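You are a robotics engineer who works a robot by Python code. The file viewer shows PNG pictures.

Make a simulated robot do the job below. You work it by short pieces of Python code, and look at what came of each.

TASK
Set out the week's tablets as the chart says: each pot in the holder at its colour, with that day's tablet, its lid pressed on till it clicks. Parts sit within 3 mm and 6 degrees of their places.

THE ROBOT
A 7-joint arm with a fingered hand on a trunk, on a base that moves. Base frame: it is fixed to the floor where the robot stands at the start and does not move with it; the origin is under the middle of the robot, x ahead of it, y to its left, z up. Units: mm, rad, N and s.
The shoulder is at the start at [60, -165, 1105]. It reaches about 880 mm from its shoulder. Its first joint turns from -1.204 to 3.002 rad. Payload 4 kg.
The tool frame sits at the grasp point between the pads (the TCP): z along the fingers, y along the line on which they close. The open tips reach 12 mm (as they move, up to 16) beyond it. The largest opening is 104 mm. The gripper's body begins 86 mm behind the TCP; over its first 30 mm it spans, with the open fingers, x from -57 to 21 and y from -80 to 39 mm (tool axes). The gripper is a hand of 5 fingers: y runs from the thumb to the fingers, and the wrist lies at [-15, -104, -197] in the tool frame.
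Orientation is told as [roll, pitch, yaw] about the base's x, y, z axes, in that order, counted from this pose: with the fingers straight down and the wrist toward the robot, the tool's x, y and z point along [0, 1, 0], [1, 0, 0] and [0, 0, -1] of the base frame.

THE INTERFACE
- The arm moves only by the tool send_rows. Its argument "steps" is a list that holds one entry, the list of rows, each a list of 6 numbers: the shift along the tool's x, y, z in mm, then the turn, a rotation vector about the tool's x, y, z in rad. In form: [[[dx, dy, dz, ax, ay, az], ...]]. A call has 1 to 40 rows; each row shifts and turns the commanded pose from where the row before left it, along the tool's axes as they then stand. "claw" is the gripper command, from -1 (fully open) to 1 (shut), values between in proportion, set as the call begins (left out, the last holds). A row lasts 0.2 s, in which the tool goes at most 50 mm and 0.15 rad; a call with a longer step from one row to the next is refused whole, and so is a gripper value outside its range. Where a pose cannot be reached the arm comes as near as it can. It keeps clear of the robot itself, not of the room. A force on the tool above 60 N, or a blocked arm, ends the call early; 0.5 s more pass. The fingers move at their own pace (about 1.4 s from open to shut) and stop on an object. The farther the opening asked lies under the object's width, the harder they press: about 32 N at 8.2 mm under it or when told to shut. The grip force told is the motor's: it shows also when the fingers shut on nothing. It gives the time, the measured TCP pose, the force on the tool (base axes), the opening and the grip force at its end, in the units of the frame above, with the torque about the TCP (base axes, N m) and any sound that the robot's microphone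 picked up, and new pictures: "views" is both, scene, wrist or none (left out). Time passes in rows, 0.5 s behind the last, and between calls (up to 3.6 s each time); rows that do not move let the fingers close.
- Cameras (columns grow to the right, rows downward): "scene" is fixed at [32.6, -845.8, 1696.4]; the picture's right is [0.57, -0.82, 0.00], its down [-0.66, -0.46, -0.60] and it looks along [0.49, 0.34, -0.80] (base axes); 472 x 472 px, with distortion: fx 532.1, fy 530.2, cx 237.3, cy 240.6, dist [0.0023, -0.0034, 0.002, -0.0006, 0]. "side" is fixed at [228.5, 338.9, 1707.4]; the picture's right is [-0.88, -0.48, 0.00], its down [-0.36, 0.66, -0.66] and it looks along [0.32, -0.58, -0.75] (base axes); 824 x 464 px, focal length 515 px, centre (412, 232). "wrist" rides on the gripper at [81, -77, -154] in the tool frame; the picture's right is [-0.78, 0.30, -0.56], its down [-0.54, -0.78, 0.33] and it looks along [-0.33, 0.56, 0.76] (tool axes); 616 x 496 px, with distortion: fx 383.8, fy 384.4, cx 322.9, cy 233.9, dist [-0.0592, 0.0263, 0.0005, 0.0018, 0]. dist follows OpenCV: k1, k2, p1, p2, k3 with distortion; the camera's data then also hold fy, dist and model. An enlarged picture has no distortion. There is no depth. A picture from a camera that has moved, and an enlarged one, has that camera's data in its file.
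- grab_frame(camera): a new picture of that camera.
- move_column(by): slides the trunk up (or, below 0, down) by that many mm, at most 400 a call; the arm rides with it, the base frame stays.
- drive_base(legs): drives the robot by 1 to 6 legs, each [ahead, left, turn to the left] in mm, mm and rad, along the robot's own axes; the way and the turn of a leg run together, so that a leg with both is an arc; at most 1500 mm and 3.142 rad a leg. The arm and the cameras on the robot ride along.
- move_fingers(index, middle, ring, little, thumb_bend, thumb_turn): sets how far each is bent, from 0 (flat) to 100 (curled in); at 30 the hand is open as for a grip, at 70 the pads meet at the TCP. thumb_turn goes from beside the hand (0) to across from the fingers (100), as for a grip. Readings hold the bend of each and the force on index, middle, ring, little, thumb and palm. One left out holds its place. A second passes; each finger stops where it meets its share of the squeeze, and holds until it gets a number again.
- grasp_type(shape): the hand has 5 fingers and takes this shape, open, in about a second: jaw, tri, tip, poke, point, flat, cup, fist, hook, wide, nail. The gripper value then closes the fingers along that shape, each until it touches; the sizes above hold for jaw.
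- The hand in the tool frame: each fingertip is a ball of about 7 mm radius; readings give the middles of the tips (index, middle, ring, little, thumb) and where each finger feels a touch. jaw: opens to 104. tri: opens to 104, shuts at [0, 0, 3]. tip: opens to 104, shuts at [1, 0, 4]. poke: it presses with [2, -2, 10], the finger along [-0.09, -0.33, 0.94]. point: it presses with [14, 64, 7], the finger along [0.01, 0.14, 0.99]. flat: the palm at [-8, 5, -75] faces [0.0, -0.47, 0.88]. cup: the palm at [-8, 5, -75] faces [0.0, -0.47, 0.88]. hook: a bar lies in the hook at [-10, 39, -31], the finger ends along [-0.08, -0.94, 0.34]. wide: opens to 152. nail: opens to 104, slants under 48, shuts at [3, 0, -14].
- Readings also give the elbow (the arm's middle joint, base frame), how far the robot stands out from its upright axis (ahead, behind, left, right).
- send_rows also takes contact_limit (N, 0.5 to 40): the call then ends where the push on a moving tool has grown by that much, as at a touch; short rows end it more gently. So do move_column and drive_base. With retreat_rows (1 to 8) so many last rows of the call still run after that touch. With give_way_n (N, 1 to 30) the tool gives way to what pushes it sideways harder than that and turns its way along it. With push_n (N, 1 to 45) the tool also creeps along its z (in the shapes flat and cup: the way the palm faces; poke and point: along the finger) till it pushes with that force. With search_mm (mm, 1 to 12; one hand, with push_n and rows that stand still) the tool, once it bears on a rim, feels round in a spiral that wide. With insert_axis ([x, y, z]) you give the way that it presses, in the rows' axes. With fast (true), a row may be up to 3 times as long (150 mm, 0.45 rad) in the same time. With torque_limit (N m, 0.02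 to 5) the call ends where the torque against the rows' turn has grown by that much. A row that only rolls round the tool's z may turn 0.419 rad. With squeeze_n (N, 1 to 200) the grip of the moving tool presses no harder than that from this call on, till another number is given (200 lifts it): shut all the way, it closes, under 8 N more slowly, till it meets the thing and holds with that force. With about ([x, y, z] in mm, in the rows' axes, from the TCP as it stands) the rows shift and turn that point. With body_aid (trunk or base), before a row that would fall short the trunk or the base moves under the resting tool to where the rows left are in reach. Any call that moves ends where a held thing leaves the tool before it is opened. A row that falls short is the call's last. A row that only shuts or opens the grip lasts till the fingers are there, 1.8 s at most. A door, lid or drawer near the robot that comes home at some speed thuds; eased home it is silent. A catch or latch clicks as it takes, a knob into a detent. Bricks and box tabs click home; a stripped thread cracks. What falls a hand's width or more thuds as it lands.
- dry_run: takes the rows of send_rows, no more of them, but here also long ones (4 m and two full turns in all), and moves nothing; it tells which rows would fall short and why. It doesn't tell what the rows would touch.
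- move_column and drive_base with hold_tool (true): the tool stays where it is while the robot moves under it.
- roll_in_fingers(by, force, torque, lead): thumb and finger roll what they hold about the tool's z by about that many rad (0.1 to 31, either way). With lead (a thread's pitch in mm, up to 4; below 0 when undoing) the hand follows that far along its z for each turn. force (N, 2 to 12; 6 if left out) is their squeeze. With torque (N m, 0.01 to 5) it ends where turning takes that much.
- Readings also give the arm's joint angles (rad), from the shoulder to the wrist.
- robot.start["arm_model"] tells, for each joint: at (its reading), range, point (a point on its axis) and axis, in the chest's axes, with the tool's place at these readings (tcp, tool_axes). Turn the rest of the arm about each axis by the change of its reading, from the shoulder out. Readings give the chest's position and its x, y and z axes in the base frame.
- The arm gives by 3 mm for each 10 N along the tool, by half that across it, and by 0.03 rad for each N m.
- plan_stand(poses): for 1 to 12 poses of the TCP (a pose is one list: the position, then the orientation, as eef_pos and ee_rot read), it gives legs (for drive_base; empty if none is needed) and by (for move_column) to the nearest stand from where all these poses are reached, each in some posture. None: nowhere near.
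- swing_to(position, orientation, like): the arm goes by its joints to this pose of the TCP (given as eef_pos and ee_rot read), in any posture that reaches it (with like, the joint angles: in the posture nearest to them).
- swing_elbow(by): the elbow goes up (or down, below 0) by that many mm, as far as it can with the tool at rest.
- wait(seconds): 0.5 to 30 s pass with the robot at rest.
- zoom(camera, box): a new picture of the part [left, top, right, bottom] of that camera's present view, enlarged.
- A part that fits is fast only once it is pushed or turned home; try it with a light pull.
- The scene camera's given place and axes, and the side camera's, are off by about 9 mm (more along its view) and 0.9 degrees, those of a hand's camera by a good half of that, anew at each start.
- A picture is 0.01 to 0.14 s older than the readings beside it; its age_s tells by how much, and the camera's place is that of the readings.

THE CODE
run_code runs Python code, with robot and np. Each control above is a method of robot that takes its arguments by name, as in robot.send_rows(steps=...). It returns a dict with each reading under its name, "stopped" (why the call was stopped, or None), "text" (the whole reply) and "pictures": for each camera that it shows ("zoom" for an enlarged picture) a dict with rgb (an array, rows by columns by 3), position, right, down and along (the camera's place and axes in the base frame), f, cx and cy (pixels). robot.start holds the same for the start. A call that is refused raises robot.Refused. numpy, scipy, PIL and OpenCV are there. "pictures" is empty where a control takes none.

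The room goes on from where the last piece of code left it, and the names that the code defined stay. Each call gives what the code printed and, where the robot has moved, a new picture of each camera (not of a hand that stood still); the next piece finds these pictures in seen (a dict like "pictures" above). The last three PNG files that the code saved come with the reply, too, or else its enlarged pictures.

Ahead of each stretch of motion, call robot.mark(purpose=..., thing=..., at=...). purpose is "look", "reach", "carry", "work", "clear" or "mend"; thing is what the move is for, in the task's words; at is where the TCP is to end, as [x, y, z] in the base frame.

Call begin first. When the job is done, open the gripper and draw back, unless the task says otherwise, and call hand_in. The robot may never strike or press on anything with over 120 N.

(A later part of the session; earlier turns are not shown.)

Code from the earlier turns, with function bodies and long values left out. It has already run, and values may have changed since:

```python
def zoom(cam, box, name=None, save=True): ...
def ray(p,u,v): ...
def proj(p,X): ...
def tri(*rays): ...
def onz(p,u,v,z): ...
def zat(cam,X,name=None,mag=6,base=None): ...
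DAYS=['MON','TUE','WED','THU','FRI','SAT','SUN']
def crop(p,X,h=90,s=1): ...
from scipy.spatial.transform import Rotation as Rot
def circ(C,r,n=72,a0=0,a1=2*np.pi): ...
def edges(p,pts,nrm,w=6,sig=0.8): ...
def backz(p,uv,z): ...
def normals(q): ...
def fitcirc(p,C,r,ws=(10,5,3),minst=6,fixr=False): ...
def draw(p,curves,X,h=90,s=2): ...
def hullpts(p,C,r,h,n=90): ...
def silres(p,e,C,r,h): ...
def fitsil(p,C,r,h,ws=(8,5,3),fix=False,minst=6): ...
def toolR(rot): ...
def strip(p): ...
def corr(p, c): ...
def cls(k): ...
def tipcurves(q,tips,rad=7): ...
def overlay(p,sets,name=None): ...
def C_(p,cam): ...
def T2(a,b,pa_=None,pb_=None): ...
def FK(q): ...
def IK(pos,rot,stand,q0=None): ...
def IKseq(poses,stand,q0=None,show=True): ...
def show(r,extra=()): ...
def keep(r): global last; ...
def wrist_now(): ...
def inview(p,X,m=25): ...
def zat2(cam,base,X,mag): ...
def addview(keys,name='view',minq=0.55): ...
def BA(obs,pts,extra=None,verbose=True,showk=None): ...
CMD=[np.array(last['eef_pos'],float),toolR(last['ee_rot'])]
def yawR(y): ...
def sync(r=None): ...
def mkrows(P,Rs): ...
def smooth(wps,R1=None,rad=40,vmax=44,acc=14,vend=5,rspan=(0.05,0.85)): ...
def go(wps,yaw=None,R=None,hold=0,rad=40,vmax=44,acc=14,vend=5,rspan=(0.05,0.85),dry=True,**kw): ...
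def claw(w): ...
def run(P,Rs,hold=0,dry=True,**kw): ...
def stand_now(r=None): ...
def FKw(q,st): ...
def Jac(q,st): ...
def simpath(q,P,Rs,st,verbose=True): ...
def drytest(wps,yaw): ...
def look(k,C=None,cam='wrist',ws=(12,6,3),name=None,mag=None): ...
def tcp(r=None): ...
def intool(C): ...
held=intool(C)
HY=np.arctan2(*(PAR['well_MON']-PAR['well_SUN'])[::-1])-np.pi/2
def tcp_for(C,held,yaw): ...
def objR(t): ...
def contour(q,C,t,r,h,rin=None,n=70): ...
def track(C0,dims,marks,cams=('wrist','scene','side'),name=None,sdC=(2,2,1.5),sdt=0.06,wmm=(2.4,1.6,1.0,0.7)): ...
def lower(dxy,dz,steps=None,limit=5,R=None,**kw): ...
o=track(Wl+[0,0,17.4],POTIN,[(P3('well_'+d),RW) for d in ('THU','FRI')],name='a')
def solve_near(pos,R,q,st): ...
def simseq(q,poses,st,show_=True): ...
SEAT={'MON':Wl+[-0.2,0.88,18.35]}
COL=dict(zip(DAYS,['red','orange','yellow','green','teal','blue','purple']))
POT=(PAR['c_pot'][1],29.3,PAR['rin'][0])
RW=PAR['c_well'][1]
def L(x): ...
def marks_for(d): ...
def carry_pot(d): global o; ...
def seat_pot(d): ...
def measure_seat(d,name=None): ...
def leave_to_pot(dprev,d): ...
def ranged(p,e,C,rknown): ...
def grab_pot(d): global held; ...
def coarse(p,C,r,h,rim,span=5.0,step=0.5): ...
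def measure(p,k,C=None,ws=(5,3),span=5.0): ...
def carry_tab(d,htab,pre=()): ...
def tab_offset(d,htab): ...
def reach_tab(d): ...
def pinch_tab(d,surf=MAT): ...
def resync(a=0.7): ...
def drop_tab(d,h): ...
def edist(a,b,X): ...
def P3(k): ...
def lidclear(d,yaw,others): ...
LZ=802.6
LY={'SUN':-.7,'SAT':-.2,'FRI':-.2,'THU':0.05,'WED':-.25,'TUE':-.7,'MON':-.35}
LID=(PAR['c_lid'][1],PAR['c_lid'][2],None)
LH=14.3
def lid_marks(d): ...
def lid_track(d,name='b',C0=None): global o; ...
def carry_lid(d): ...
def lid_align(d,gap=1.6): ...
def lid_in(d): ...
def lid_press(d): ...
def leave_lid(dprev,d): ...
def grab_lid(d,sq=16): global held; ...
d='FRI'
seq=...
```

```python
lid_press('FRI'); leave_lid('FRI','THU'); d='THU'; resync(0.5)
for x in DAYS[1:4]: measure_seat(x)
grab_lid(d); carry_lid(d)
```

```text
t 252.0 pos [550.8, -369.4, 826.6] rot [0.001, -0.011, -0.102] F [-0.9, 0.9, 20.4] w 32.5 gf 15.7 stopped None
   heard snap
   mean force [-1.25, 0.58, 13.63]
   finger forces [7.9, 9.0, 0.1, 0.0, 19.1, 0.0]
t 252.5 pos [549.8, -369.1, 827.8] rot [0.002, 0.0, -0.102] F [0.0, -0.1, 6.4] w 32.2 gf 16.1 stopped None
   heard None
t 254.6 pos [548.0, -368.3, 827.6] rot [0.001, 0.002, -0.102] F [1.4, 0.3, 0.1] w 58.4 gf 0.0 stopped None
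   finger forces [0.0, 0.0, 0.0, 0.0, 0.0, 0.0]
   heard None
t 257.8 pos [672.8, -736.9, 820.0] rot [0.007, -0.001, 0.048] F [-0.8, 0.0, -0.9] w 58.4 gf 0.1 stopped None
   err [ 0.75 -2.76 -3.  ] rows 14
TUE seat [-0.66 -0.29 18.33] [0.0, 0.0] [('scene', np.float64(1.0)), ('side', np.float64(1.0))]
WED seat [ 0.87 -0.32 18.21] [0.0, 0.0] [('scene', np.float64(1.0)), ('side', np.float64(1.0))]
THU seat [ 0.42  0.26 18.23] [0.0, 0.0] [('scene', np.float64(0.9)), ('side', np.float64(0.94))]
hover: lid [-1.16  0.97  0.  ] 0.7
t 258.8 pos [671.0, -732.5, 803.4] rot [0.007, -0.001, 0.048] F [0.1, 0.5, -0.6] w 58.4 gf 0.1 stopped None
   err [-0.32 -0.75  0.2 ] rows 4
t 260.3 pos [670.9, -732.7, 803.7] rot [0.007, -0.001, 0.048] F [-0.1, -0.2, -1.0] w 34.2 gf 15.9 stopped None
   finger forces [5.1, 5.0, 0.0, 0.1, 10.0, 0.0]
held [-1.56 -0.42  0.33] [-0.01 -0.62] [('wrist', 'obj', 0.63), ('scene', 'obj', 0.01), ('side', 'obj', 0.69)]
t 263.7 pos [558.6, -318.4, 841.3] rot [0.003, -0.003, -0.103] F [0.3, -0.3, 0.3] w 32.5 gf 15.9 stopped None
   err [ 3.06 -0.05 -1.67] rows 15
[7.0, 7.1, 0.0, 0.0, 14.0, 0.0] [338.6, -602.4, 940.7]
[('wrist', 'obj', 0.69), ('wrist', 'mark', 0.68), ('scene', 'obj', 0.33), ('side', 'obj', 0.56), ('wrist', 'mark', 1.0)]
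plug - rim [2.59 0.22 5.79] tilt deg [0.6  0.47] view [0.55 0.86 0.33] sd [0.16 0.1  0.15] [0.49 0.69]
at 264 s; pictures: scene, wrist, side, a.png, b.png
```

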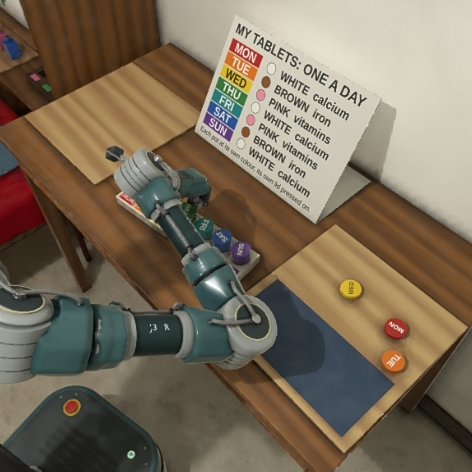

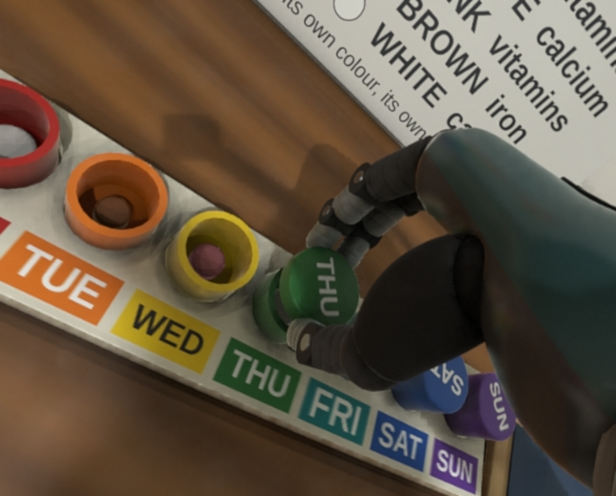

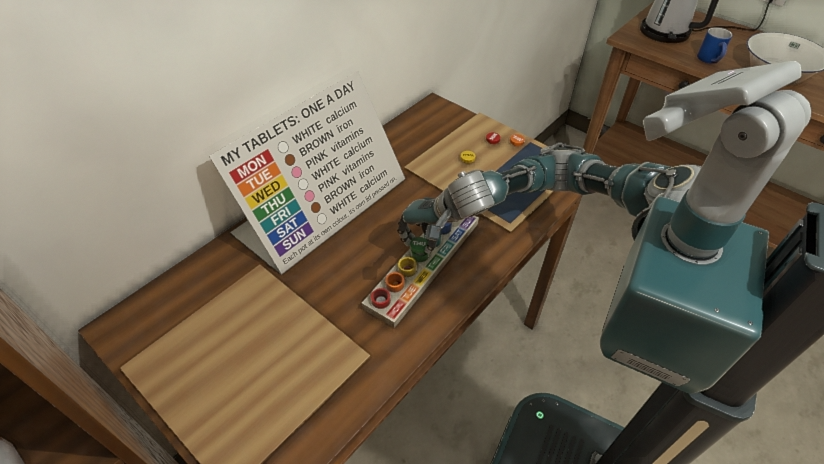

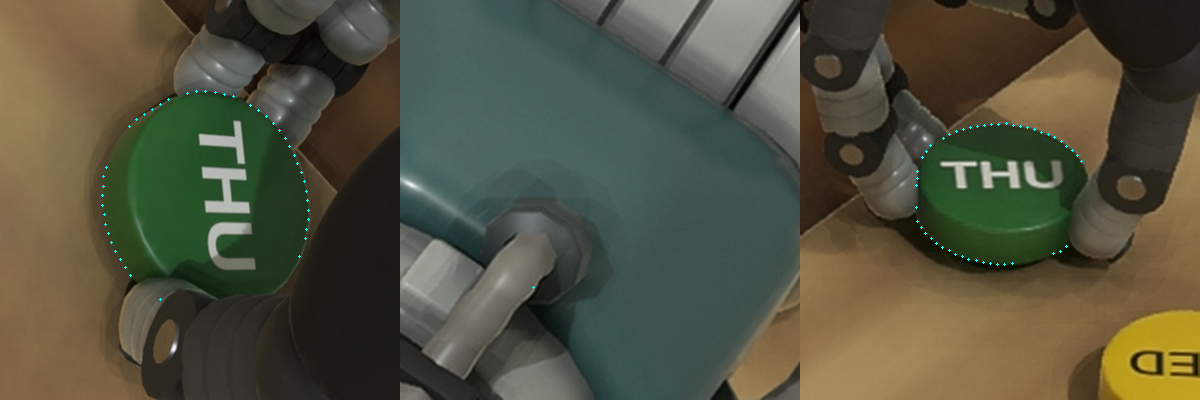

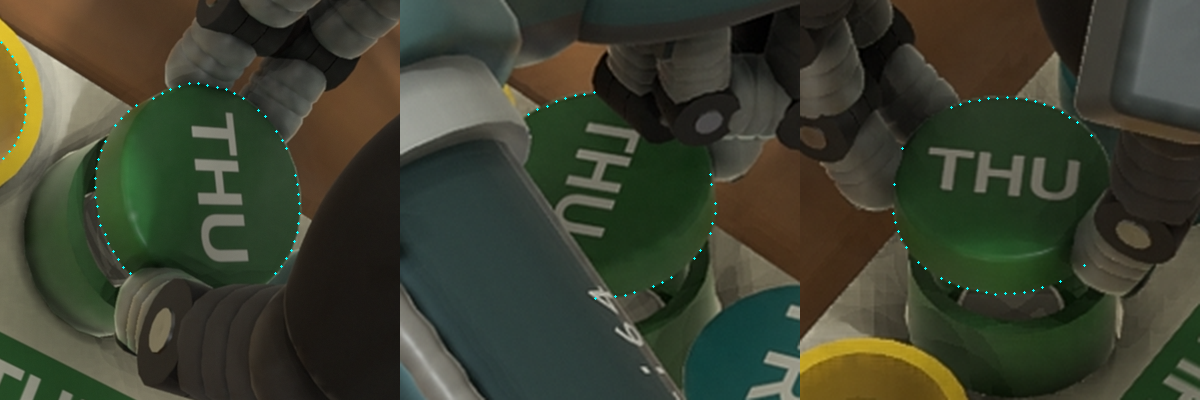

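```python
def lid_set(d):
    if np.linalg.norm((o['plug']-SEAT[d])[:2])>0.6 or np.linalg.norm(o['tilt'])>0.025: lid_align(d,gap=2.0)
    if np.linalg.norm((o['plug']-SEAT[d])[:2])>2.0: raise RuntimeError('still off')
    return lid_in(d)
h=lid_set(d)
```

```text
t 264.7 pos [555.2, -317.5, 837.2] rot [0.002, -0.001, -0.1] F [0.0, -0.5, 0.5] w 32.5 gf 16.3 stopped None
[('wrist', 'obj', 0.69), ('wrist', 'mark', 0.75), ('scene', 'obj', 0.36), ('side', 'obj', 0.54), ('wrist', 'mark', 1.0)]
plug - rim [0.07 0.78 1.76] tilt deg [0.44 0.06] view [-0.41 -0.47  0.96] sd [0.14 0.1  0.14] [0.5  0.69]
t 266.4 pos [554.5, -318.6, 831.7] rot [0.002, -0.001, -0.1] F [1.3, 0.3, -0.1] w 32.5 gf 15.7 stopped None
   heard None
sunk 5.5 of 6.6
[('wrist', 'obj', 0.64), ('wrist', 'mark', 0.85), ('scene', 'obj', 0.31), ('side', 'obj', 0.53), ('wrist', 'mark', 1.0)]
plug - rim [-0.65  0.23 -4.03] tilt deg [-0.6  -1.13] view [-0.69 -1.23 -0.32] sd [0.15 0.12 0.16] [0.56 0.76]
top - rim [-0.93  0.38 10.27]
at 266 s; pictures: scene, wrist, side, b.png
```

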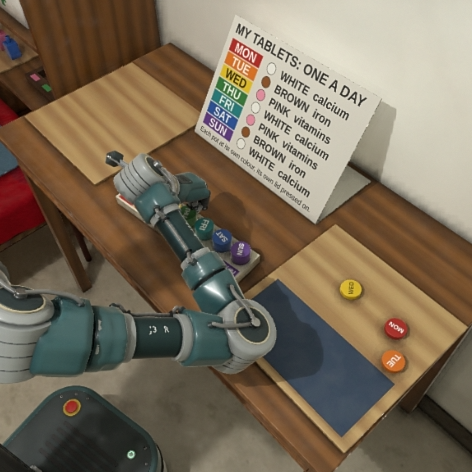

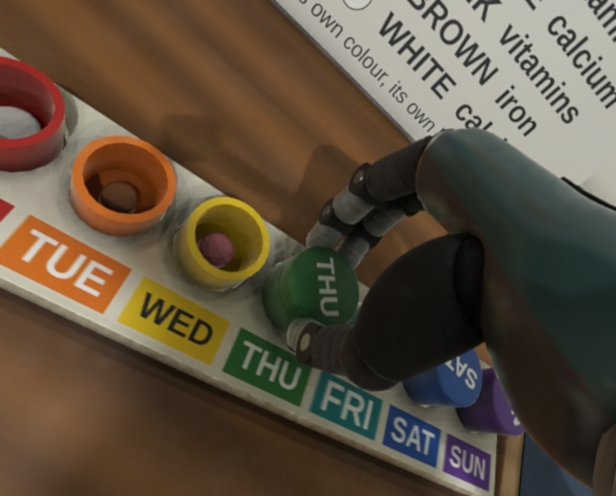

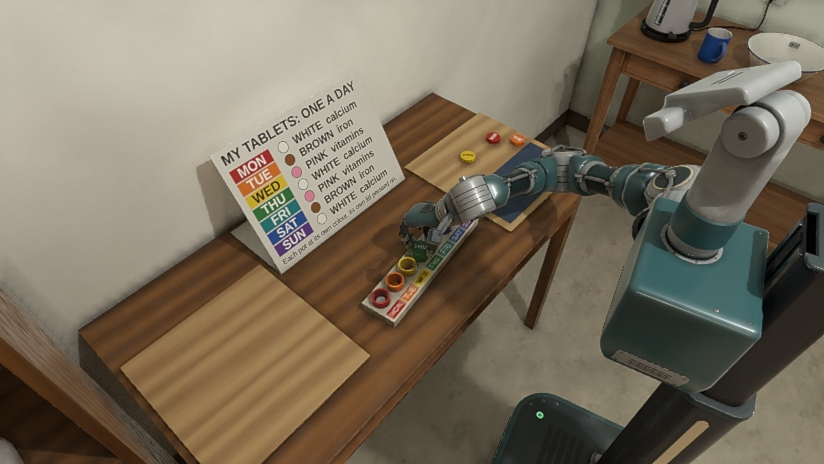

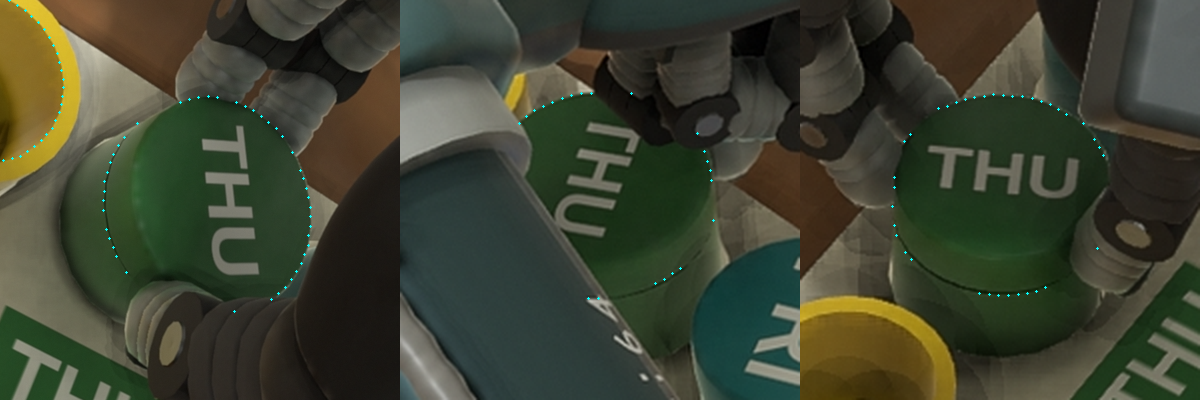

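```python
lid_press('THU'); leave_lid('THU','WED'); d='WED'; resync(0.5)
for x in DAYS[0:3]: measure_seat(x)
grab_lid(d); carry_lid(d); h=lid_set(d)
```

```text
t 267.5 pos [555.9, -318.6, 827.7] rot [0.007, -0.011, -0.101] F [-2.0, -0.1, 19.9] w 33.2 gf 16.1 stopped None
   heard snap
   mean force [-1.0, -0.59, 12.29]
   finger forces [8.6, 9.2, 0.0, 0.0, 18.8, 0.0]
t 268.1 pos [556.9, -319.3, 829.6] rot [0.002, -0.001, -0.102] F [-0.2, -0.3, 2.4] w 32.5 gf 15.8 stopped None
   heard None
t 269.8 pos [555.1, -317.6, 829.3] rot [0.002, -0.001, -0.102] F [0.4, -0.4, 0.2] w 57.1 gf 0.0 stopped None
   finger forces [0.0, 0.0, 0.0, 0.1, 0.1, 0.0]
   heard None
t 272.7 pos [601.4, -694.3, 822.3] rot [0.0, 0.002, -0.258] F [0.3, 0.5, -0.3] w 57.1 gf 0.0 stopped None
   err [-1.77 -1.77 -0.7 ] rows 13
MON seat [-0.24  0.88 18.38] [0.0, 0.0] [('scene', np.float64(0.97)), ('side', np.float64(0.99))]
TUE seat [-0.66 -0.28 18.33] [0.0, 0.0] [('scene', np.float64(1.0)), ('side', np.float64(1.0))]
WED seat [ 0.88 -0.31 18.21] [0.0, 0.0] [('scene', np.float64(1.0)), ('side', np.float64(1.0))]
hover: lid [-0.88 -0.94  0.  ] 0.97
t 273.8 pos [602.7, -693.3, 800.0] rot [0.0, 0.002, -0.256] F [1.0, 0.3, 0.4] w 57.1 gf 0.1 stopped None
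   err [-1.24 -0.52 -2.51] rows 4
t 275.7 pos [602.9, -693.3, 800.3] rot [0.0, 0.002, -0.256] F [0.0, 0.8, 0.9] w 32.6 gf 16.1 stopped None
   finger forces [7.0, 7.5, 0.0, 0.1, 14.8, 0.1]
held [ 0.57  1.14 -3.01] [-0.71  0.07] [('wrist', 'obj', 0.76), ('scene', 'obj', 0.34), ('side', 'obj', 0.66)]
t 279.7 pos [562.3, -272.2, 838.5] rot [0.006, -0.002, -0.105] F [0.2, -0.8, -0.6] w 32.9 gf 16.4 stopped None
   err [ 2.36 -1.62 -1.1 ] rows 15
[7.9, 7.5, 0.1, 0.0, 15.5, 0.0] [361.2, -560.4, 927.8]
[('wrist', 'obj', 0.8), ('wrist', 'mark', 0.6), ('scene', 'obj', 0.37), ('side', 'obj', 0.57), ('wrist', 'mark', 0.97)]
plug - rim [ 2.32 -0.45  3.81] tilt deg [-0.18  0.28] view [0.46 0.33 0.36] sd [0.12 0.09 0.14] [0.55 0.66]
t 280.4 pos [559.2, -273.0, 836.5] rot [0.006, 0.0, -0.105] F [0.1, 0.2, -0.2] w 32.9 gf 15.7 stopped None
[('wrist', 'obj', 0.81), ('wrist', 'mark', 0.67), ('scene', 'obj', 0.33), ('side', 'obj', 0.69), ('wrist', 'mark', 0.98)]
plug - rim [-0.62 -0.06  2.92] tilt deg [0.01 0.42] view [0.59 0.02 0.2 ] sd [0.13 0.09 0.14] [0.54 0.66]
t 282.6 pos [560.2, -271.9, 830.2] rot [0.006, -0.002, -0.105] F [-0.4, 0.5, 3.0] w 32.4 gf 15.7 stopped None
   heard None
sunk 6.3 of 7.7
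[('wrist', 'obj', 0.56), ('wrist', 'mark', 0.72), ('scene', 'obj', 0.31), ('side', 'obj', 0.37), ('wrist', 'mark', 0.95)]
plug - rim [-0.25  0.2  -4.29] tilt deg [ 0.89 -0.92] view [0.18 0.02 0.59] sd [0.15 0.14 0.18] [0.7  0.84]
top - rim [-0.48 -0.03 10.01]
at 283 s; pictures: scene, wrist, side, a.png, b.png
```

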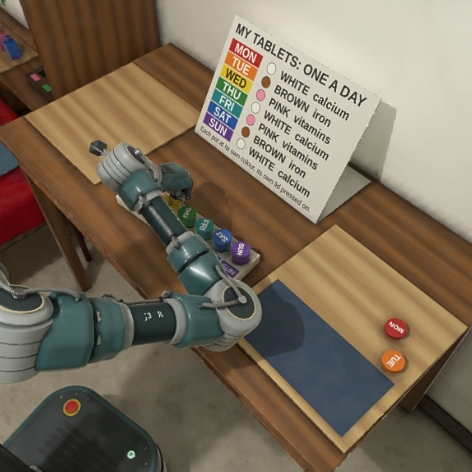

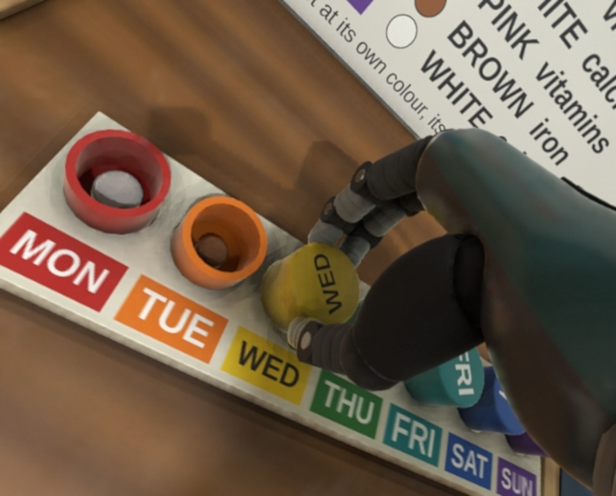

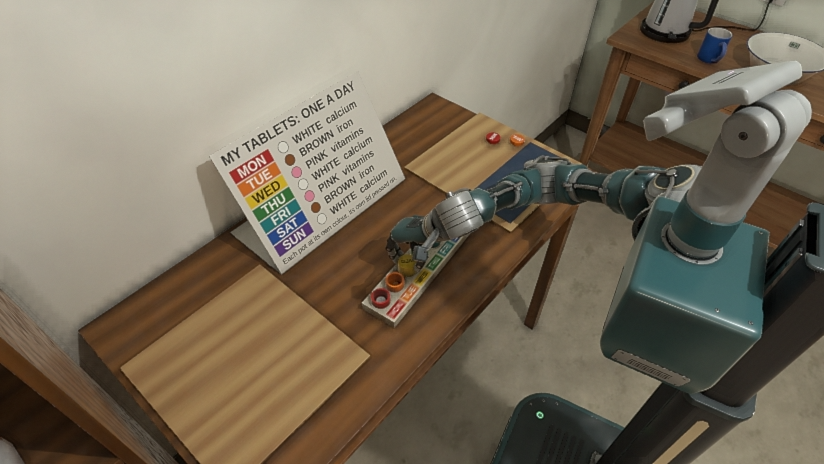

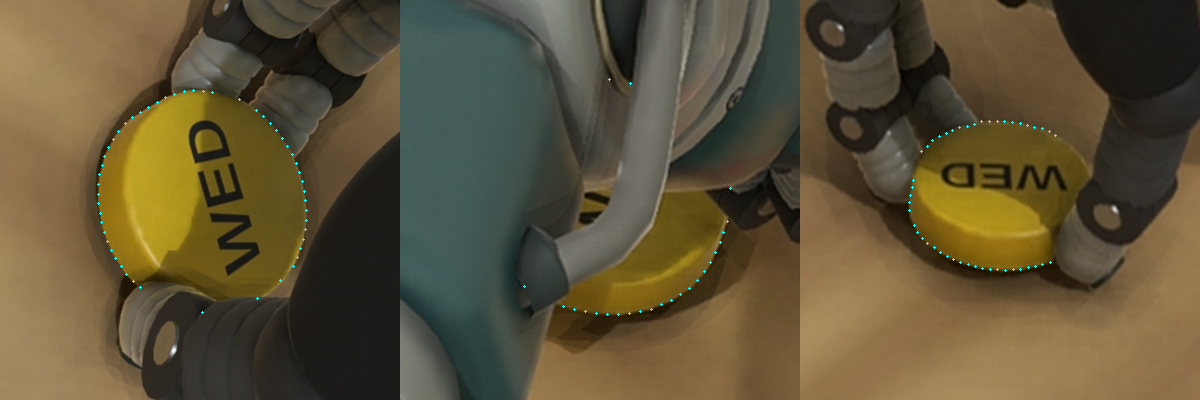

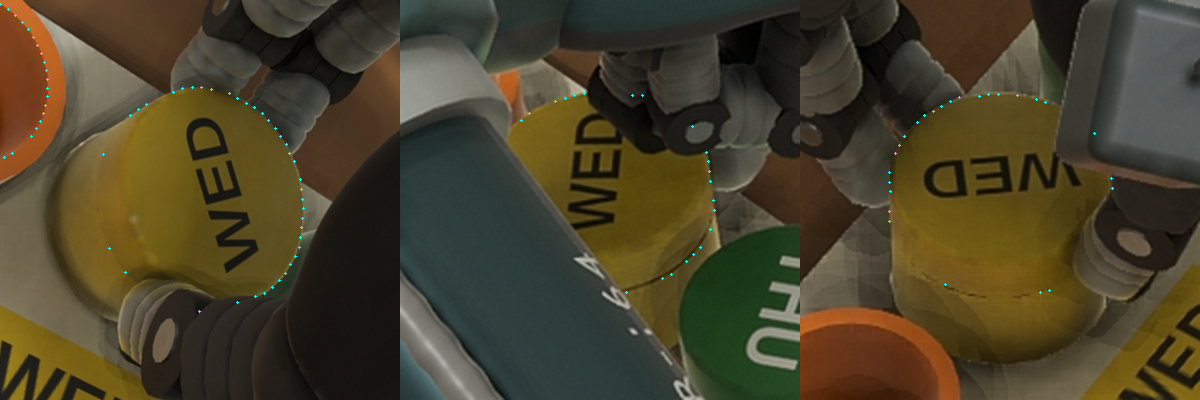

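```python
lid_press('WED'); leave_lid('WED','TUE'); d='TUE'; resync(0.6)
for x in DAYS[0:2]: measure_seat(x)
grab_lid(d); carry_lid(d)
```

```text
t 283.7 pos [560.4, -271.4, 827.8] rot [0.011, -0.011, -0.106] F [-1.9, 0.0, 19.3] w 33.7 gf 16.0 stopped None
   heard snap
   mean force [-0.5, -0.25, 13.58]
   finger forces [8.7, 10.0, 0.0, 0.0, 20.2, 0.0]
t 284.2 pos [560.5, -270.7, 828.3] rot [0.006, -0.002, -0.104] F [1.1, -0.5, 5.5] w 32.9 gf 16.2 stopped None
   heard None
t 286.3 pos [560.2, -270.9, 828.6] rot [0.006, 0.001, -0.106] F [0.4, -0.6, 0.3] w 57.5 gf 0.0 stopped None
   finger forces [0.0, 0.1, 0.0, 0.0, 0.0, 0.1]
   heard None
t 291.1 pos [507.5, -825.9, 823.2] rot [-0.001, -0.002, -0.701] F [-1.0, 0.4, -0.6] w 57.8 gf 0.1 stopped None
   err [-2.96  1.64  0.2 ] rows 18
MON seat [-0.25  0.85 18.37] [0.0, 0.0] [('scene', np.float64(0.97)), ('side', np.float64(0.99))]
TUE seat [-0.68 -0.3  18.34] [0.0, 0.0] [('scene', np.float64(1.0)), ('side', np.float64(1.0))]
hover: lid [-0.78  0.33  0.  ] 0.92
t 292.3 pos [510.3, -828.6, 801.0] rot [-0.001, -0.001, -0.701] F [-0.3, 0.0, 2.8] w 57.8 gf 0.1 stopped None
   err [-1.18 -0.21 -1.25] rows 4
t 294.4 pos [510.1, -828.5, 801.2] rot [0.001, 0.0, -0.699] F [-0.4, 0.6, 2.5] w 30.0 gf 15.6 stopped None
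   finger forces [7.9, 7.8, 0.0, 0.1, 18.1, 0.0]
held [ 0.87 -3.32 -1.76] [0.11 0.4 ] [('wrist', 'obj', 0.79), ('scene', 'obj', 0.29), ('side', 'obj', 0.61)]
t 298.6 pos [568.0, -224.0, 839.7] rot [0.003, 0.001, -0.104] F [0.3, -0.3, -0.6] w 29.3 gf 16.1 stopped None
   err [ 2.59 -2.82 -1.29] rows 19
[8.4, 8.2, 0.0, 0.1, 15.7, 0.0] [380.3, -513.7, 925.0]
[('wrist', 'obj', 0.16), ('wrist', 'mark', 0.22), ('scene', 'obj', 0.29), ('side', 'obj', 0.5)]
plug - rim [-0.48 -1.44  4.18] tilt deg [-0.43  0.17] view [-1.2   0.97 -0.37] sd [0.15 0.12 0.17] [0.76 0.92]
at 299 s; pictures: scene, wrist, side, a.png, b.png
```

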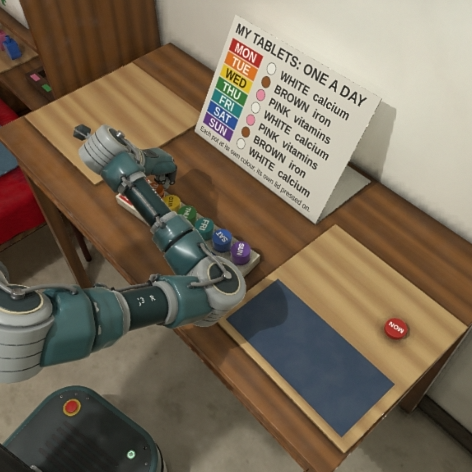

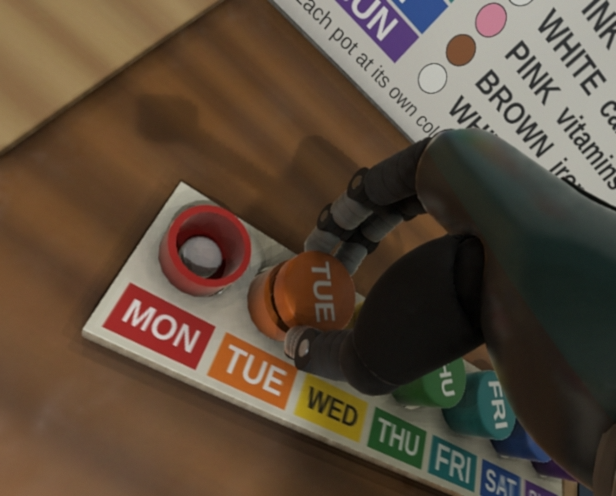

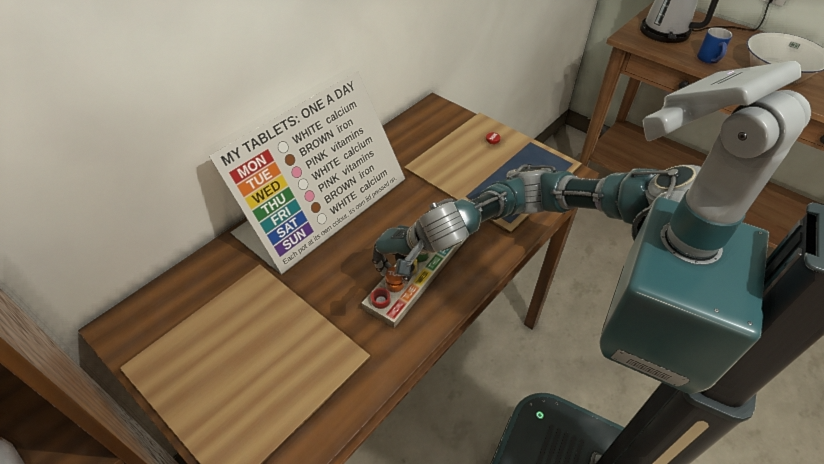

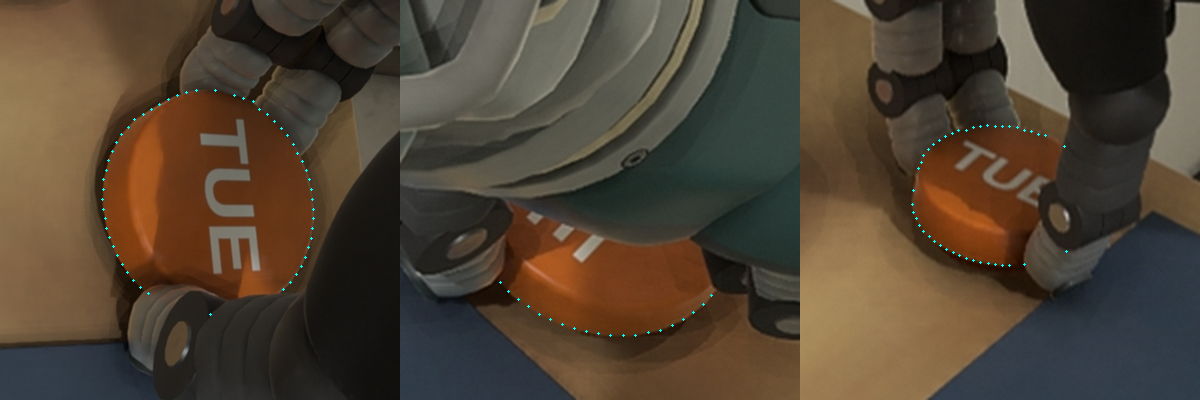

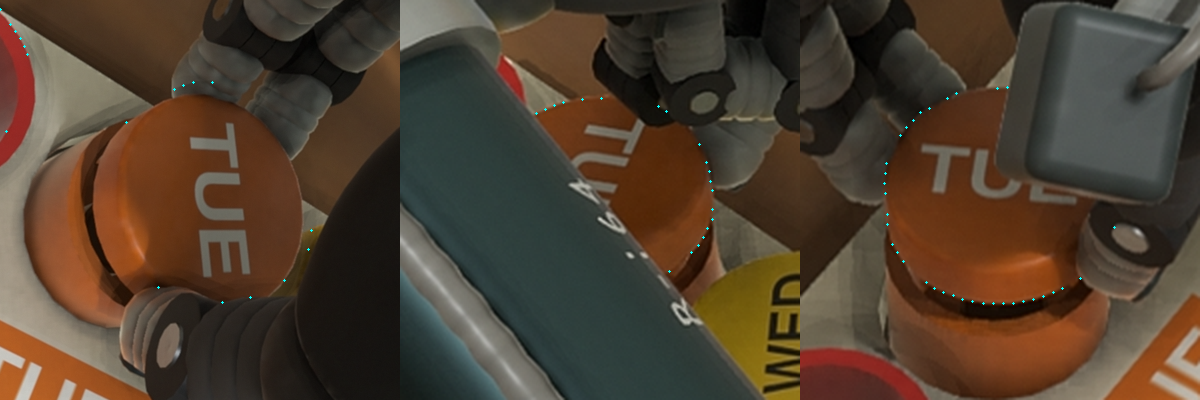

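```python
def lid_marks(d):
    i=DAYS.index(d); m=[(SEAT[x],POT[2]) for x in DAYS[max(0,i-2):i]]
    if i<2: m+=[(P3('well_MON'),RW)]
    return m
lid_track(d,C0=o['top'])
C,ql,im,_=look('pot_MON',SEAT['MON'],name='a'); print(C-SEAT['MON'],ql)
o2=track(o['top'],LID,[],cams=('scene','side'),sdt=0.035); print(o2['top']-SEAT[d],np.degrees(o2['tilt']),o2['info'],intool(o2['top']))
```

```text
[('wrist', 'obj', 0.74), ('wrist', 'mark', 0.62), ('wrist', 'mark', 0.1), ('scene', 'obj', 0.29), ('side', 'obj', 0.54)]
plug - rim [-0.62 -1.23  4.15] tilt deg [0.07 0.43] view [ 0.47 -0.87 -0.14] sd [0.13 0.12 0.17] [0.65 0.75]
[-1.38  0.02  0.  ] 0.9722222222222222
[-0.51 -1.31 18.41] [0.26 0.23] [('scene', 'obj', 0.33), ('side', 'obj', 0.56)] [ 1.78 -5.2  -1.14]
at 299 s; pictures: b.png, a.png
```

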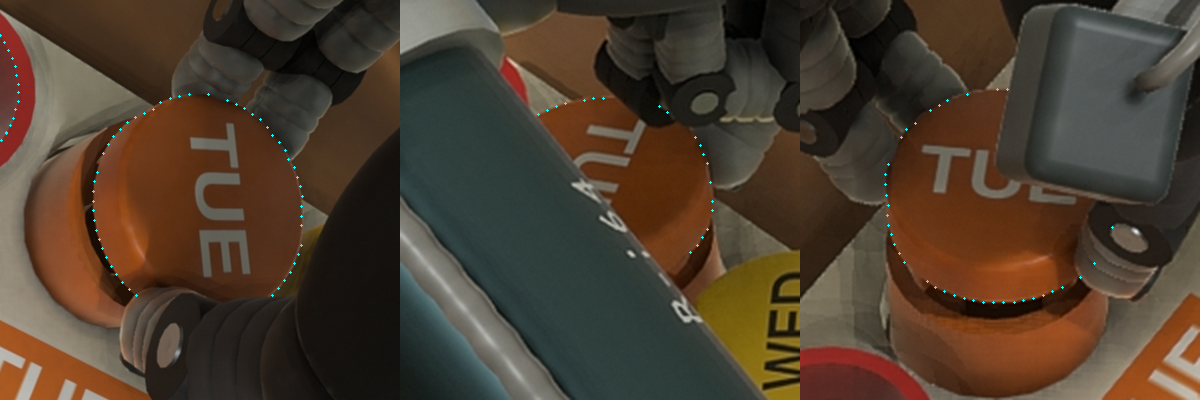

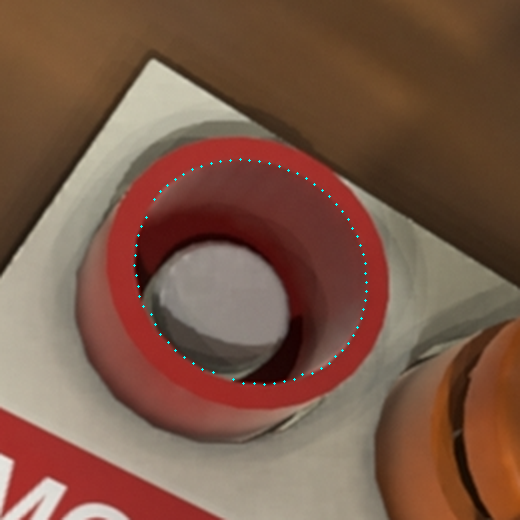

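```python
held=intool(o['top']); h=lid_set(d)
```

```text
t 299.9 pos [567.4, -221.5, 835.4] rot [0.003, 0.001, -0.104] F [-0.5, 0.7, -0.2] w 29.3 gf 15.8 stopped None
[('wrist', 'obj', 0.69), ('wrist', 'mark', 0.67), ('wrist', 'mark', 0.08), ('scene', 'obj', 0.31), ('side', 'obj', 0.6)]
plug - rim [ 0.31 -0.02  1.57] tilt deg [0.08 0.41] view [-0.48  0.14 -0.19] sd [0.13 0.11 0.17] [0.64 0.75]
t 301.2 pos [567.4, -222.6, 831.1] rot [0.003, 0.001, -0.104] F [-0.5, -0.1, 0.7] w 29.0 gf 16.3 stopped None
   heard None
sunk 4.3 of 6.4
[('wrist', 'obj', 0.64), ('wrist', 'mark', 0.68), ('wrist', 'mark', 0.12), ('scene', 'obj', 0.29), ('side', 'obj', 0.44)]
plug - rim [ 0.2   0.15 -4.55] tilt deg [ 0.18 -0.99] view [ 0.09  0.22 -0.46] sd [0.14 0.11 0.19] [0.77 0.88]
top - rim [-0.04  0.11  9.75]
at 301 s; pictures: scene, wrist, side, b.png
```

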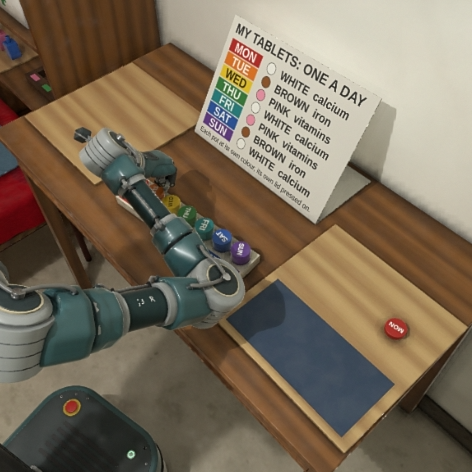

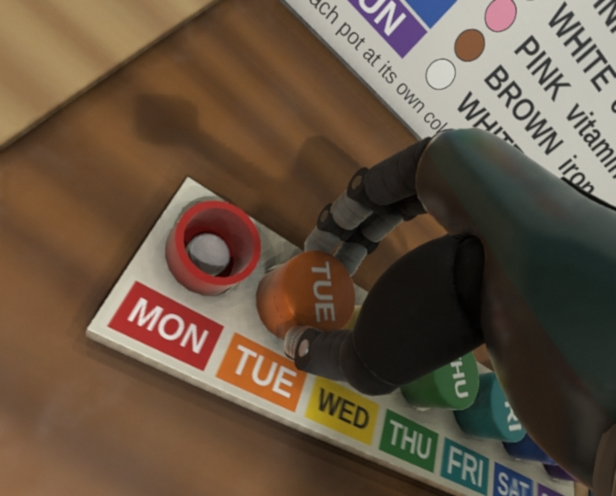

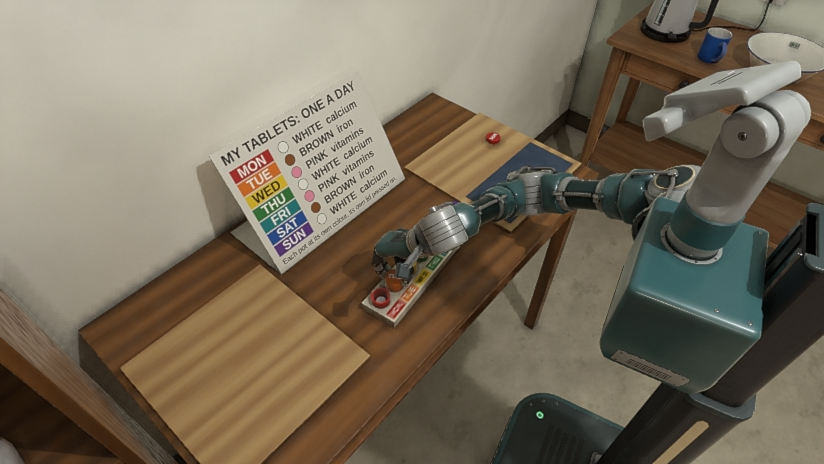

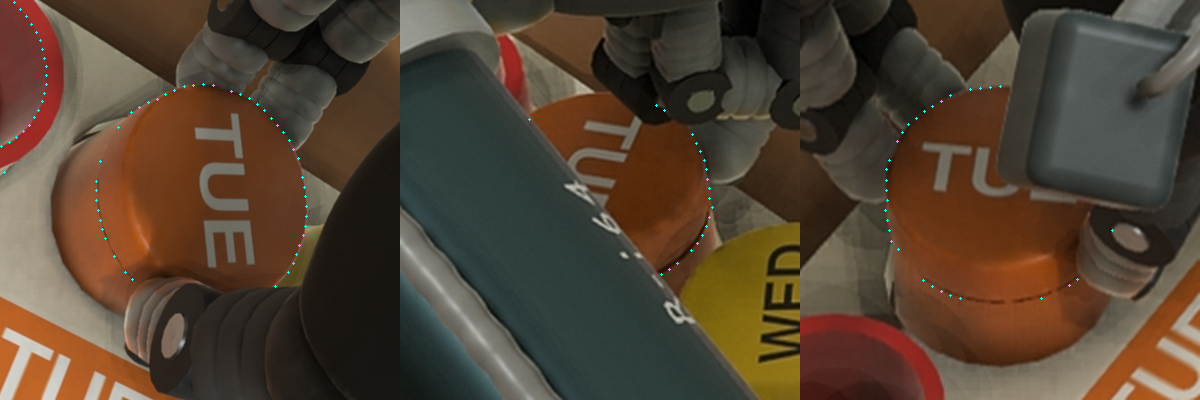

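```python
def carry_lid(d,yaw=HY):
    resync(0.6); hh=held.copy()
    T=tcp_for(SEAT[d]+[0,0,LH+6.5],hh,yaw)
    robot.mark(purpose='carry',thing='%s lid (%s)'%(COL[d],d),at=L(T-[0,0,10]))
    r=go([np.r_[CMD[0][:2],866],np.r_[T[:2],870],T],yaw=yaw,rad=[32,18],rspan=(.12,.8)); print(r['finger forces'],r['elbow'],r['joint angles'])
    p_,R_=tcp(); lid_track(d,C0=p_+R_@hh); lid_track(d,C0=o['top'])
def lid_marks(d): return [(P3('well_MON'),RW),(SEAT['MON'],POT[2])] if d=='MON' else [(SEAT['MON'],POT[2])]
lid_press('TUE'); leave_lid('TUE','MON'); d='MON'; resync(0.6)
measure_seat('MON')
grab_lid(d); carry_lid(d,yaw=0.15)
```

```text
t 302.4 pos [569.1, -220.6, 827.5] rot [0.009, -0.008, -0.105] F [0.1, -0.6, 20.0] w 29.7 gf 16.1 stopped None
   heard snap
   mean force [-0.6, -0.37, 13.28]
   finger forces [8.5, 9.8, 0.0, 0.0, 19.6, 0.1]
t 303.0 pos [568.9, -220.6, 830.1] rot [0.002, 0.0, -0.104] F [1.1, 0.9, 4.1] w 28.7 gf 16.4 stopped None
   heard None
t 305.2 pos [568.8, -220.7, 830.1] rot [0.0, 0.001, -0.104] F [-0.9, -0.6, -0.3] w 57.8 gf 0.1 stopped None
   finger forces [0.1, 0.0, 0.1, 0.0, 0.0, 0.0]
   heard None
t 309.4 pos [570.4, -803.1, 819.8] rot [-0.001, 0.002, -0.352] F [-0.3, -1.2, -0.2] w 57.8 gf 0.0 stopped None
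   err [-3.37 -0.39 -3.2 ] rows 18
MON seat [-0.25  0.84 18.37] [0.0, 0.0] [('scene', np.float64(0.97)), ('side', np.float64(0.97))]
hover: lid [-1.04 -0.33  0.  ] 0.94
t 311.2 pos [574.0, -803.7, 803.7] rot [-0.001, 0.002, -0.352] F [0.3, 0.2, 0.5] w 57.8 gf 0.1 stopped None
   err [-0.83 -0.55  0.63] rows 4
t 312.7 pos [573.9, -803.7, 803.5] rot [-0.001, 0.004, -0.352] F [0.3, 0.8, -0.5] w 33.0 gf 10.8 stopped None
   finger forces [4.6, 4.2, 0.0, 0.1, 8.9, 0.1]
held [ 0.93 -0.46  0.37] [0.05 0.11] [('wrist', 'obj', 0.77), ('scene', 'obj', 0.11), ('side', 'obj', 0.71)]
t 317.7 pos [570.3, -171.2, 843.9] rot [0.004, -0.001, 0.143] F [-0.5, -1.0, 0.2] w 29.9 gf 15.5 stopped None
   err [ 0.94 -0.85  0.26] rows 20
[8.7, 7.7, 0.0, 0.0, 14.5, 0.0] [390.9, -490.0, 923.7] [0.986, 0.265, -1.103, 1.873, 0.468, -1.696, 1.063]
[('wrist', 'obj', 0.66), ('wrist', 'mark', 0.5), ('wrist', 'mark', 0.32), ('scene', 'obj', 0.3), ('side', 'obj', 0.61)]
plug - rim [-0.01 -1.26  7.01] tilt deg [-0.36  0.84] view [-0.63 -0.51  0.18] sd [0.13 0.14 0.22] [0.72 0.72]
[('wrist', 'obj', 0.66), ('wrist', 'mark', 0.48), ('wrist', 'mark', 0.3), ('scene', 'obj', 0.3), ('side', 'obj', 0.57)]
plug - rim [ 0.01 -1.22  7.1 ] tilt deg [-0.14  0.69] view [-0.59 -0.51  0.08] sd [0.13 0.13 0.21] [0.73 0.7 ]
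at 318 s; pictures: scene, wrist, side, a.png, b.png
```

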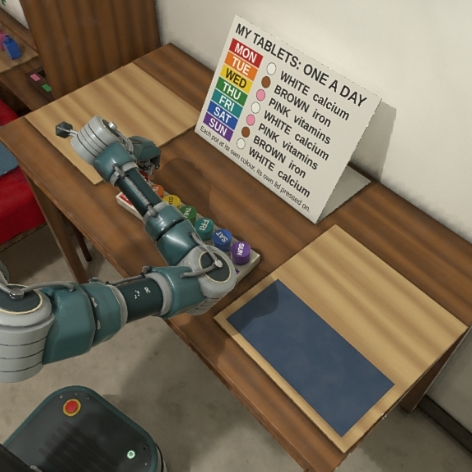

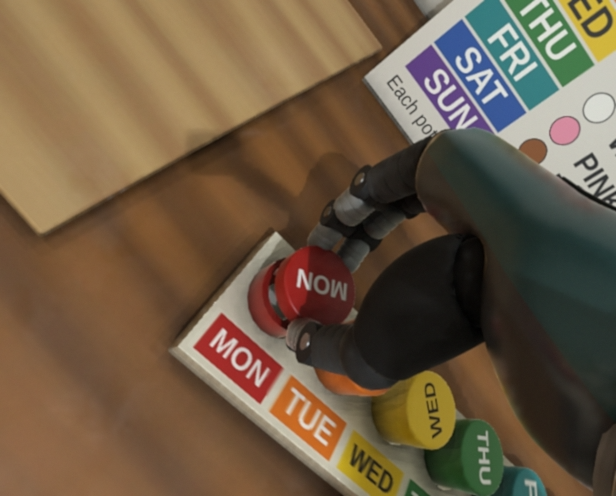

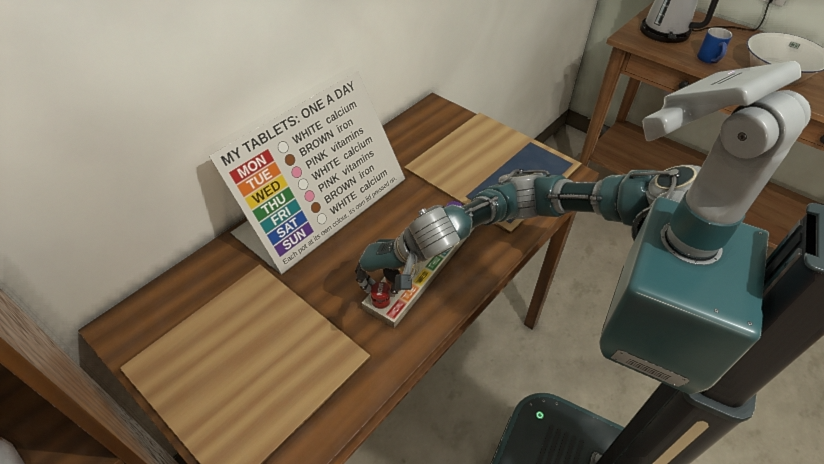

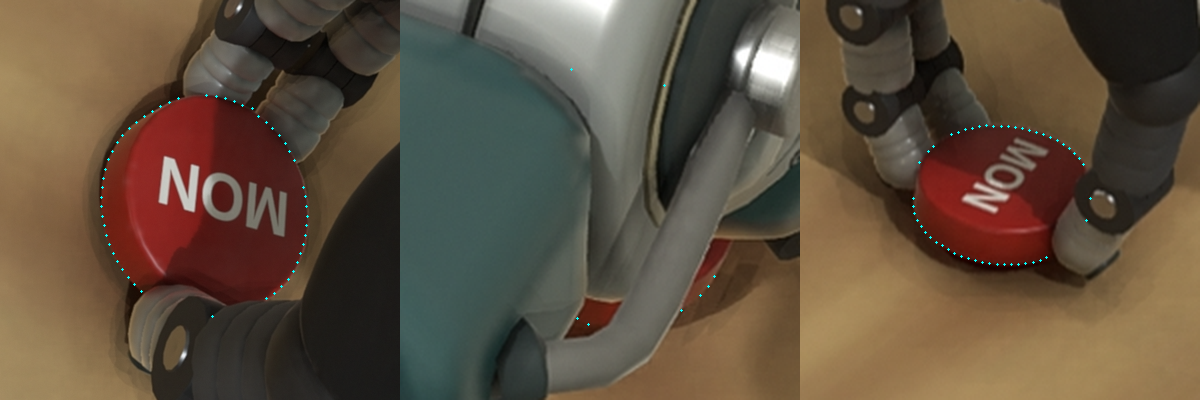

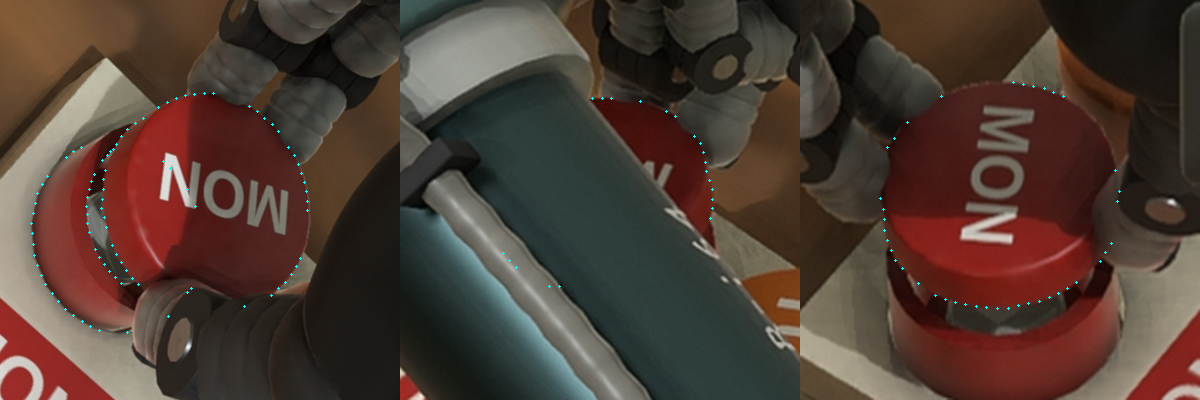

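```python
def lid_marks(d): return [(P3('well_MON'),RW)]
h=lid_set(d)
```

```text
t 318.6 pos [569.2, -170.1, 839.5] rot [0.005, -0.001, 0.143] F [-0.4, -0.9, -0.7] w 29.9 gf 16.3 stopped None
[('wrist', 'obj', 0.67), ('wrist', 'mark', 0.42), ('scene', 'obj', 0.29), ('side', 'obj', 0.67)]
plug - rim [-0.14  0.98  1.49] tilt deg [-0.18  0.61] view [-0.48  1.26  0.35] sd [0.13 0.13 0.2 ] [0.68 0.7 ]
t 320.1 pos [569.9, -170.4, 832.9] rot [0.004, -0.001, 0.143] F [-0.4, 0.2, -0.3] w 29.8 gf 16.0 stopped None
   heard None
sunk 6.6 of 6.3
[('wrist', 'obj', 0.5), ('wrist', 'mark', 0.35), ('scene', 'obj', 0.24), ('side', 'obj', 0.44)]
plug - rim [ 0.95  0.35 -4.35] tilt deg [-0.41 -1.1 ] view [0.28 0.15 0.33] sd [0.15 0.17 0.24] [0.87 0.8 ]
top - rim [0.68 0.45 9.95]
at 320 s; pictures: scene, wrist, side, b.png
```

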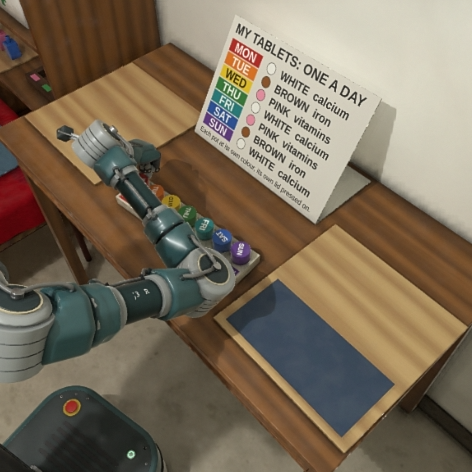

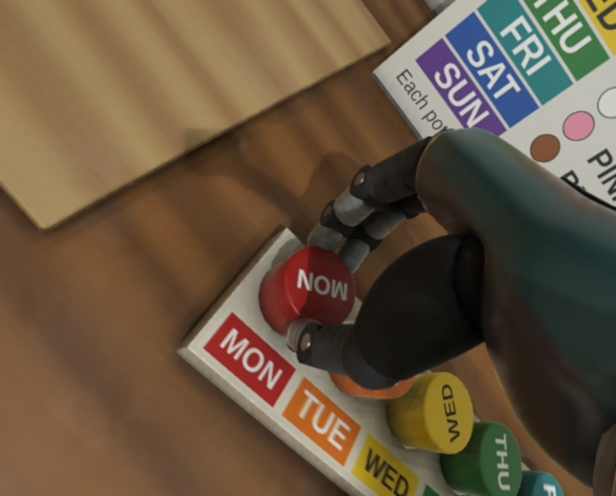

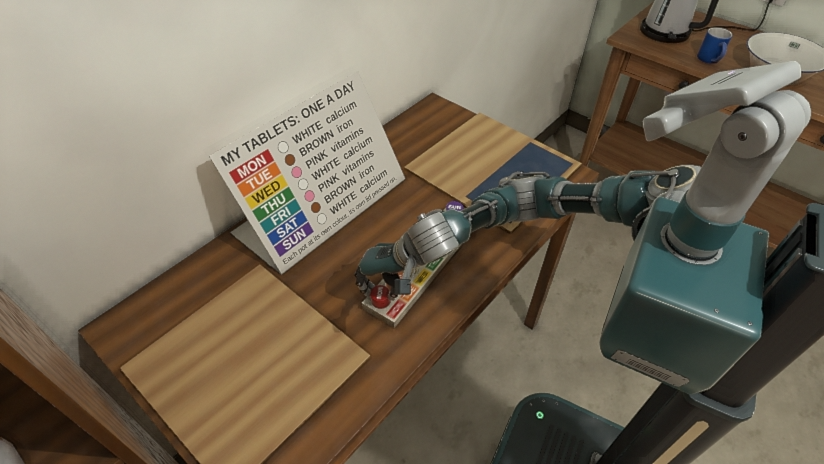

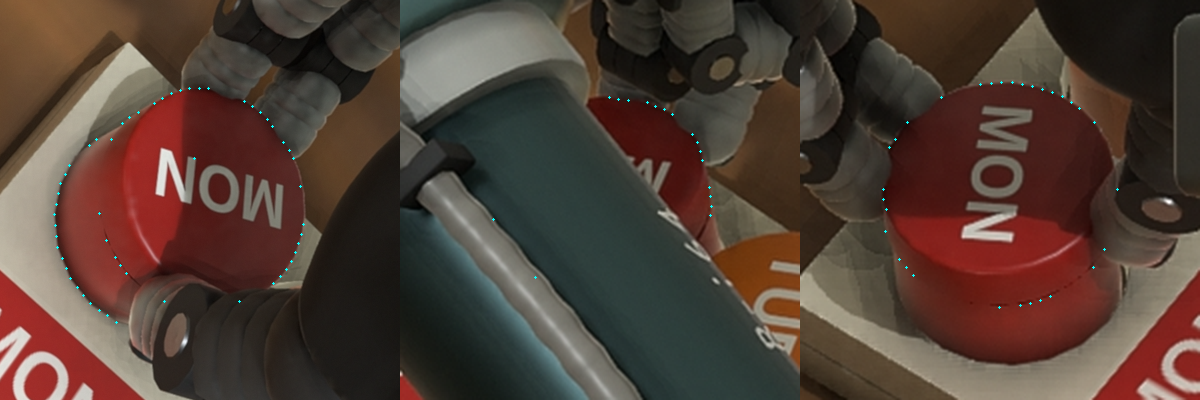

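```python
lid_press('MON'); leave_lid('MON',None)
T=np.array([430,-660,950.])
robot.mark(purpose='clear',thing='holder',at=L(T))
r=go([np.r_[CMD[0][:2],900],T],yaw=-0.3,rad=45,claw=-1); show(r,['heard'])
```

```text
t 321.4 pos [571.3, -170.5, 829.6] rot [0.004, -0.013, 0.144] F [-2.4, -1.4, 19.1] w 31.4 gf 15.4 stopped None
   heard snap
   mean force [-1.47, -1.25, 13.67]
   finger forces [9.3, 9.3, 0.0, 0.0, 19.3, 0.1]
t 322.0 pos [571.9, -171.6, 830.6] rot [0.0, -0.006, 0.144] F [1.5, -1.3, 6.7] w 31.0 gf 16.1 stopped None
   heard None
t 324.5 pos [570.9, -170.4, 830.5] rot [-0.002, -0.004, 0.143] F [-0.8, 0.4, -0.5] w 57.9 gf 0.1 stopped None
   finger forces [0.1, 0.1, 0.0, 0.0, 0.0, 0.0]
   heard None
t 328.2 pos [427.8, -661.5, 947.4] rot [0.001, 0.001, -0.305] F [0.6, 0.1, -0.6] w 97.7 gf 0.1 stopped None
   err [-2.2 -1.5 -2.6] rows 16
t 328.2 pos [427.8, -661.5, 947.4] rot [0.001, 0.001, -0.305] F [0.6, 0.1, -0.6] w 97.7 gf 0.1 stopped None
   heard None
at 328 s; pictures: scene, wrist, side
```

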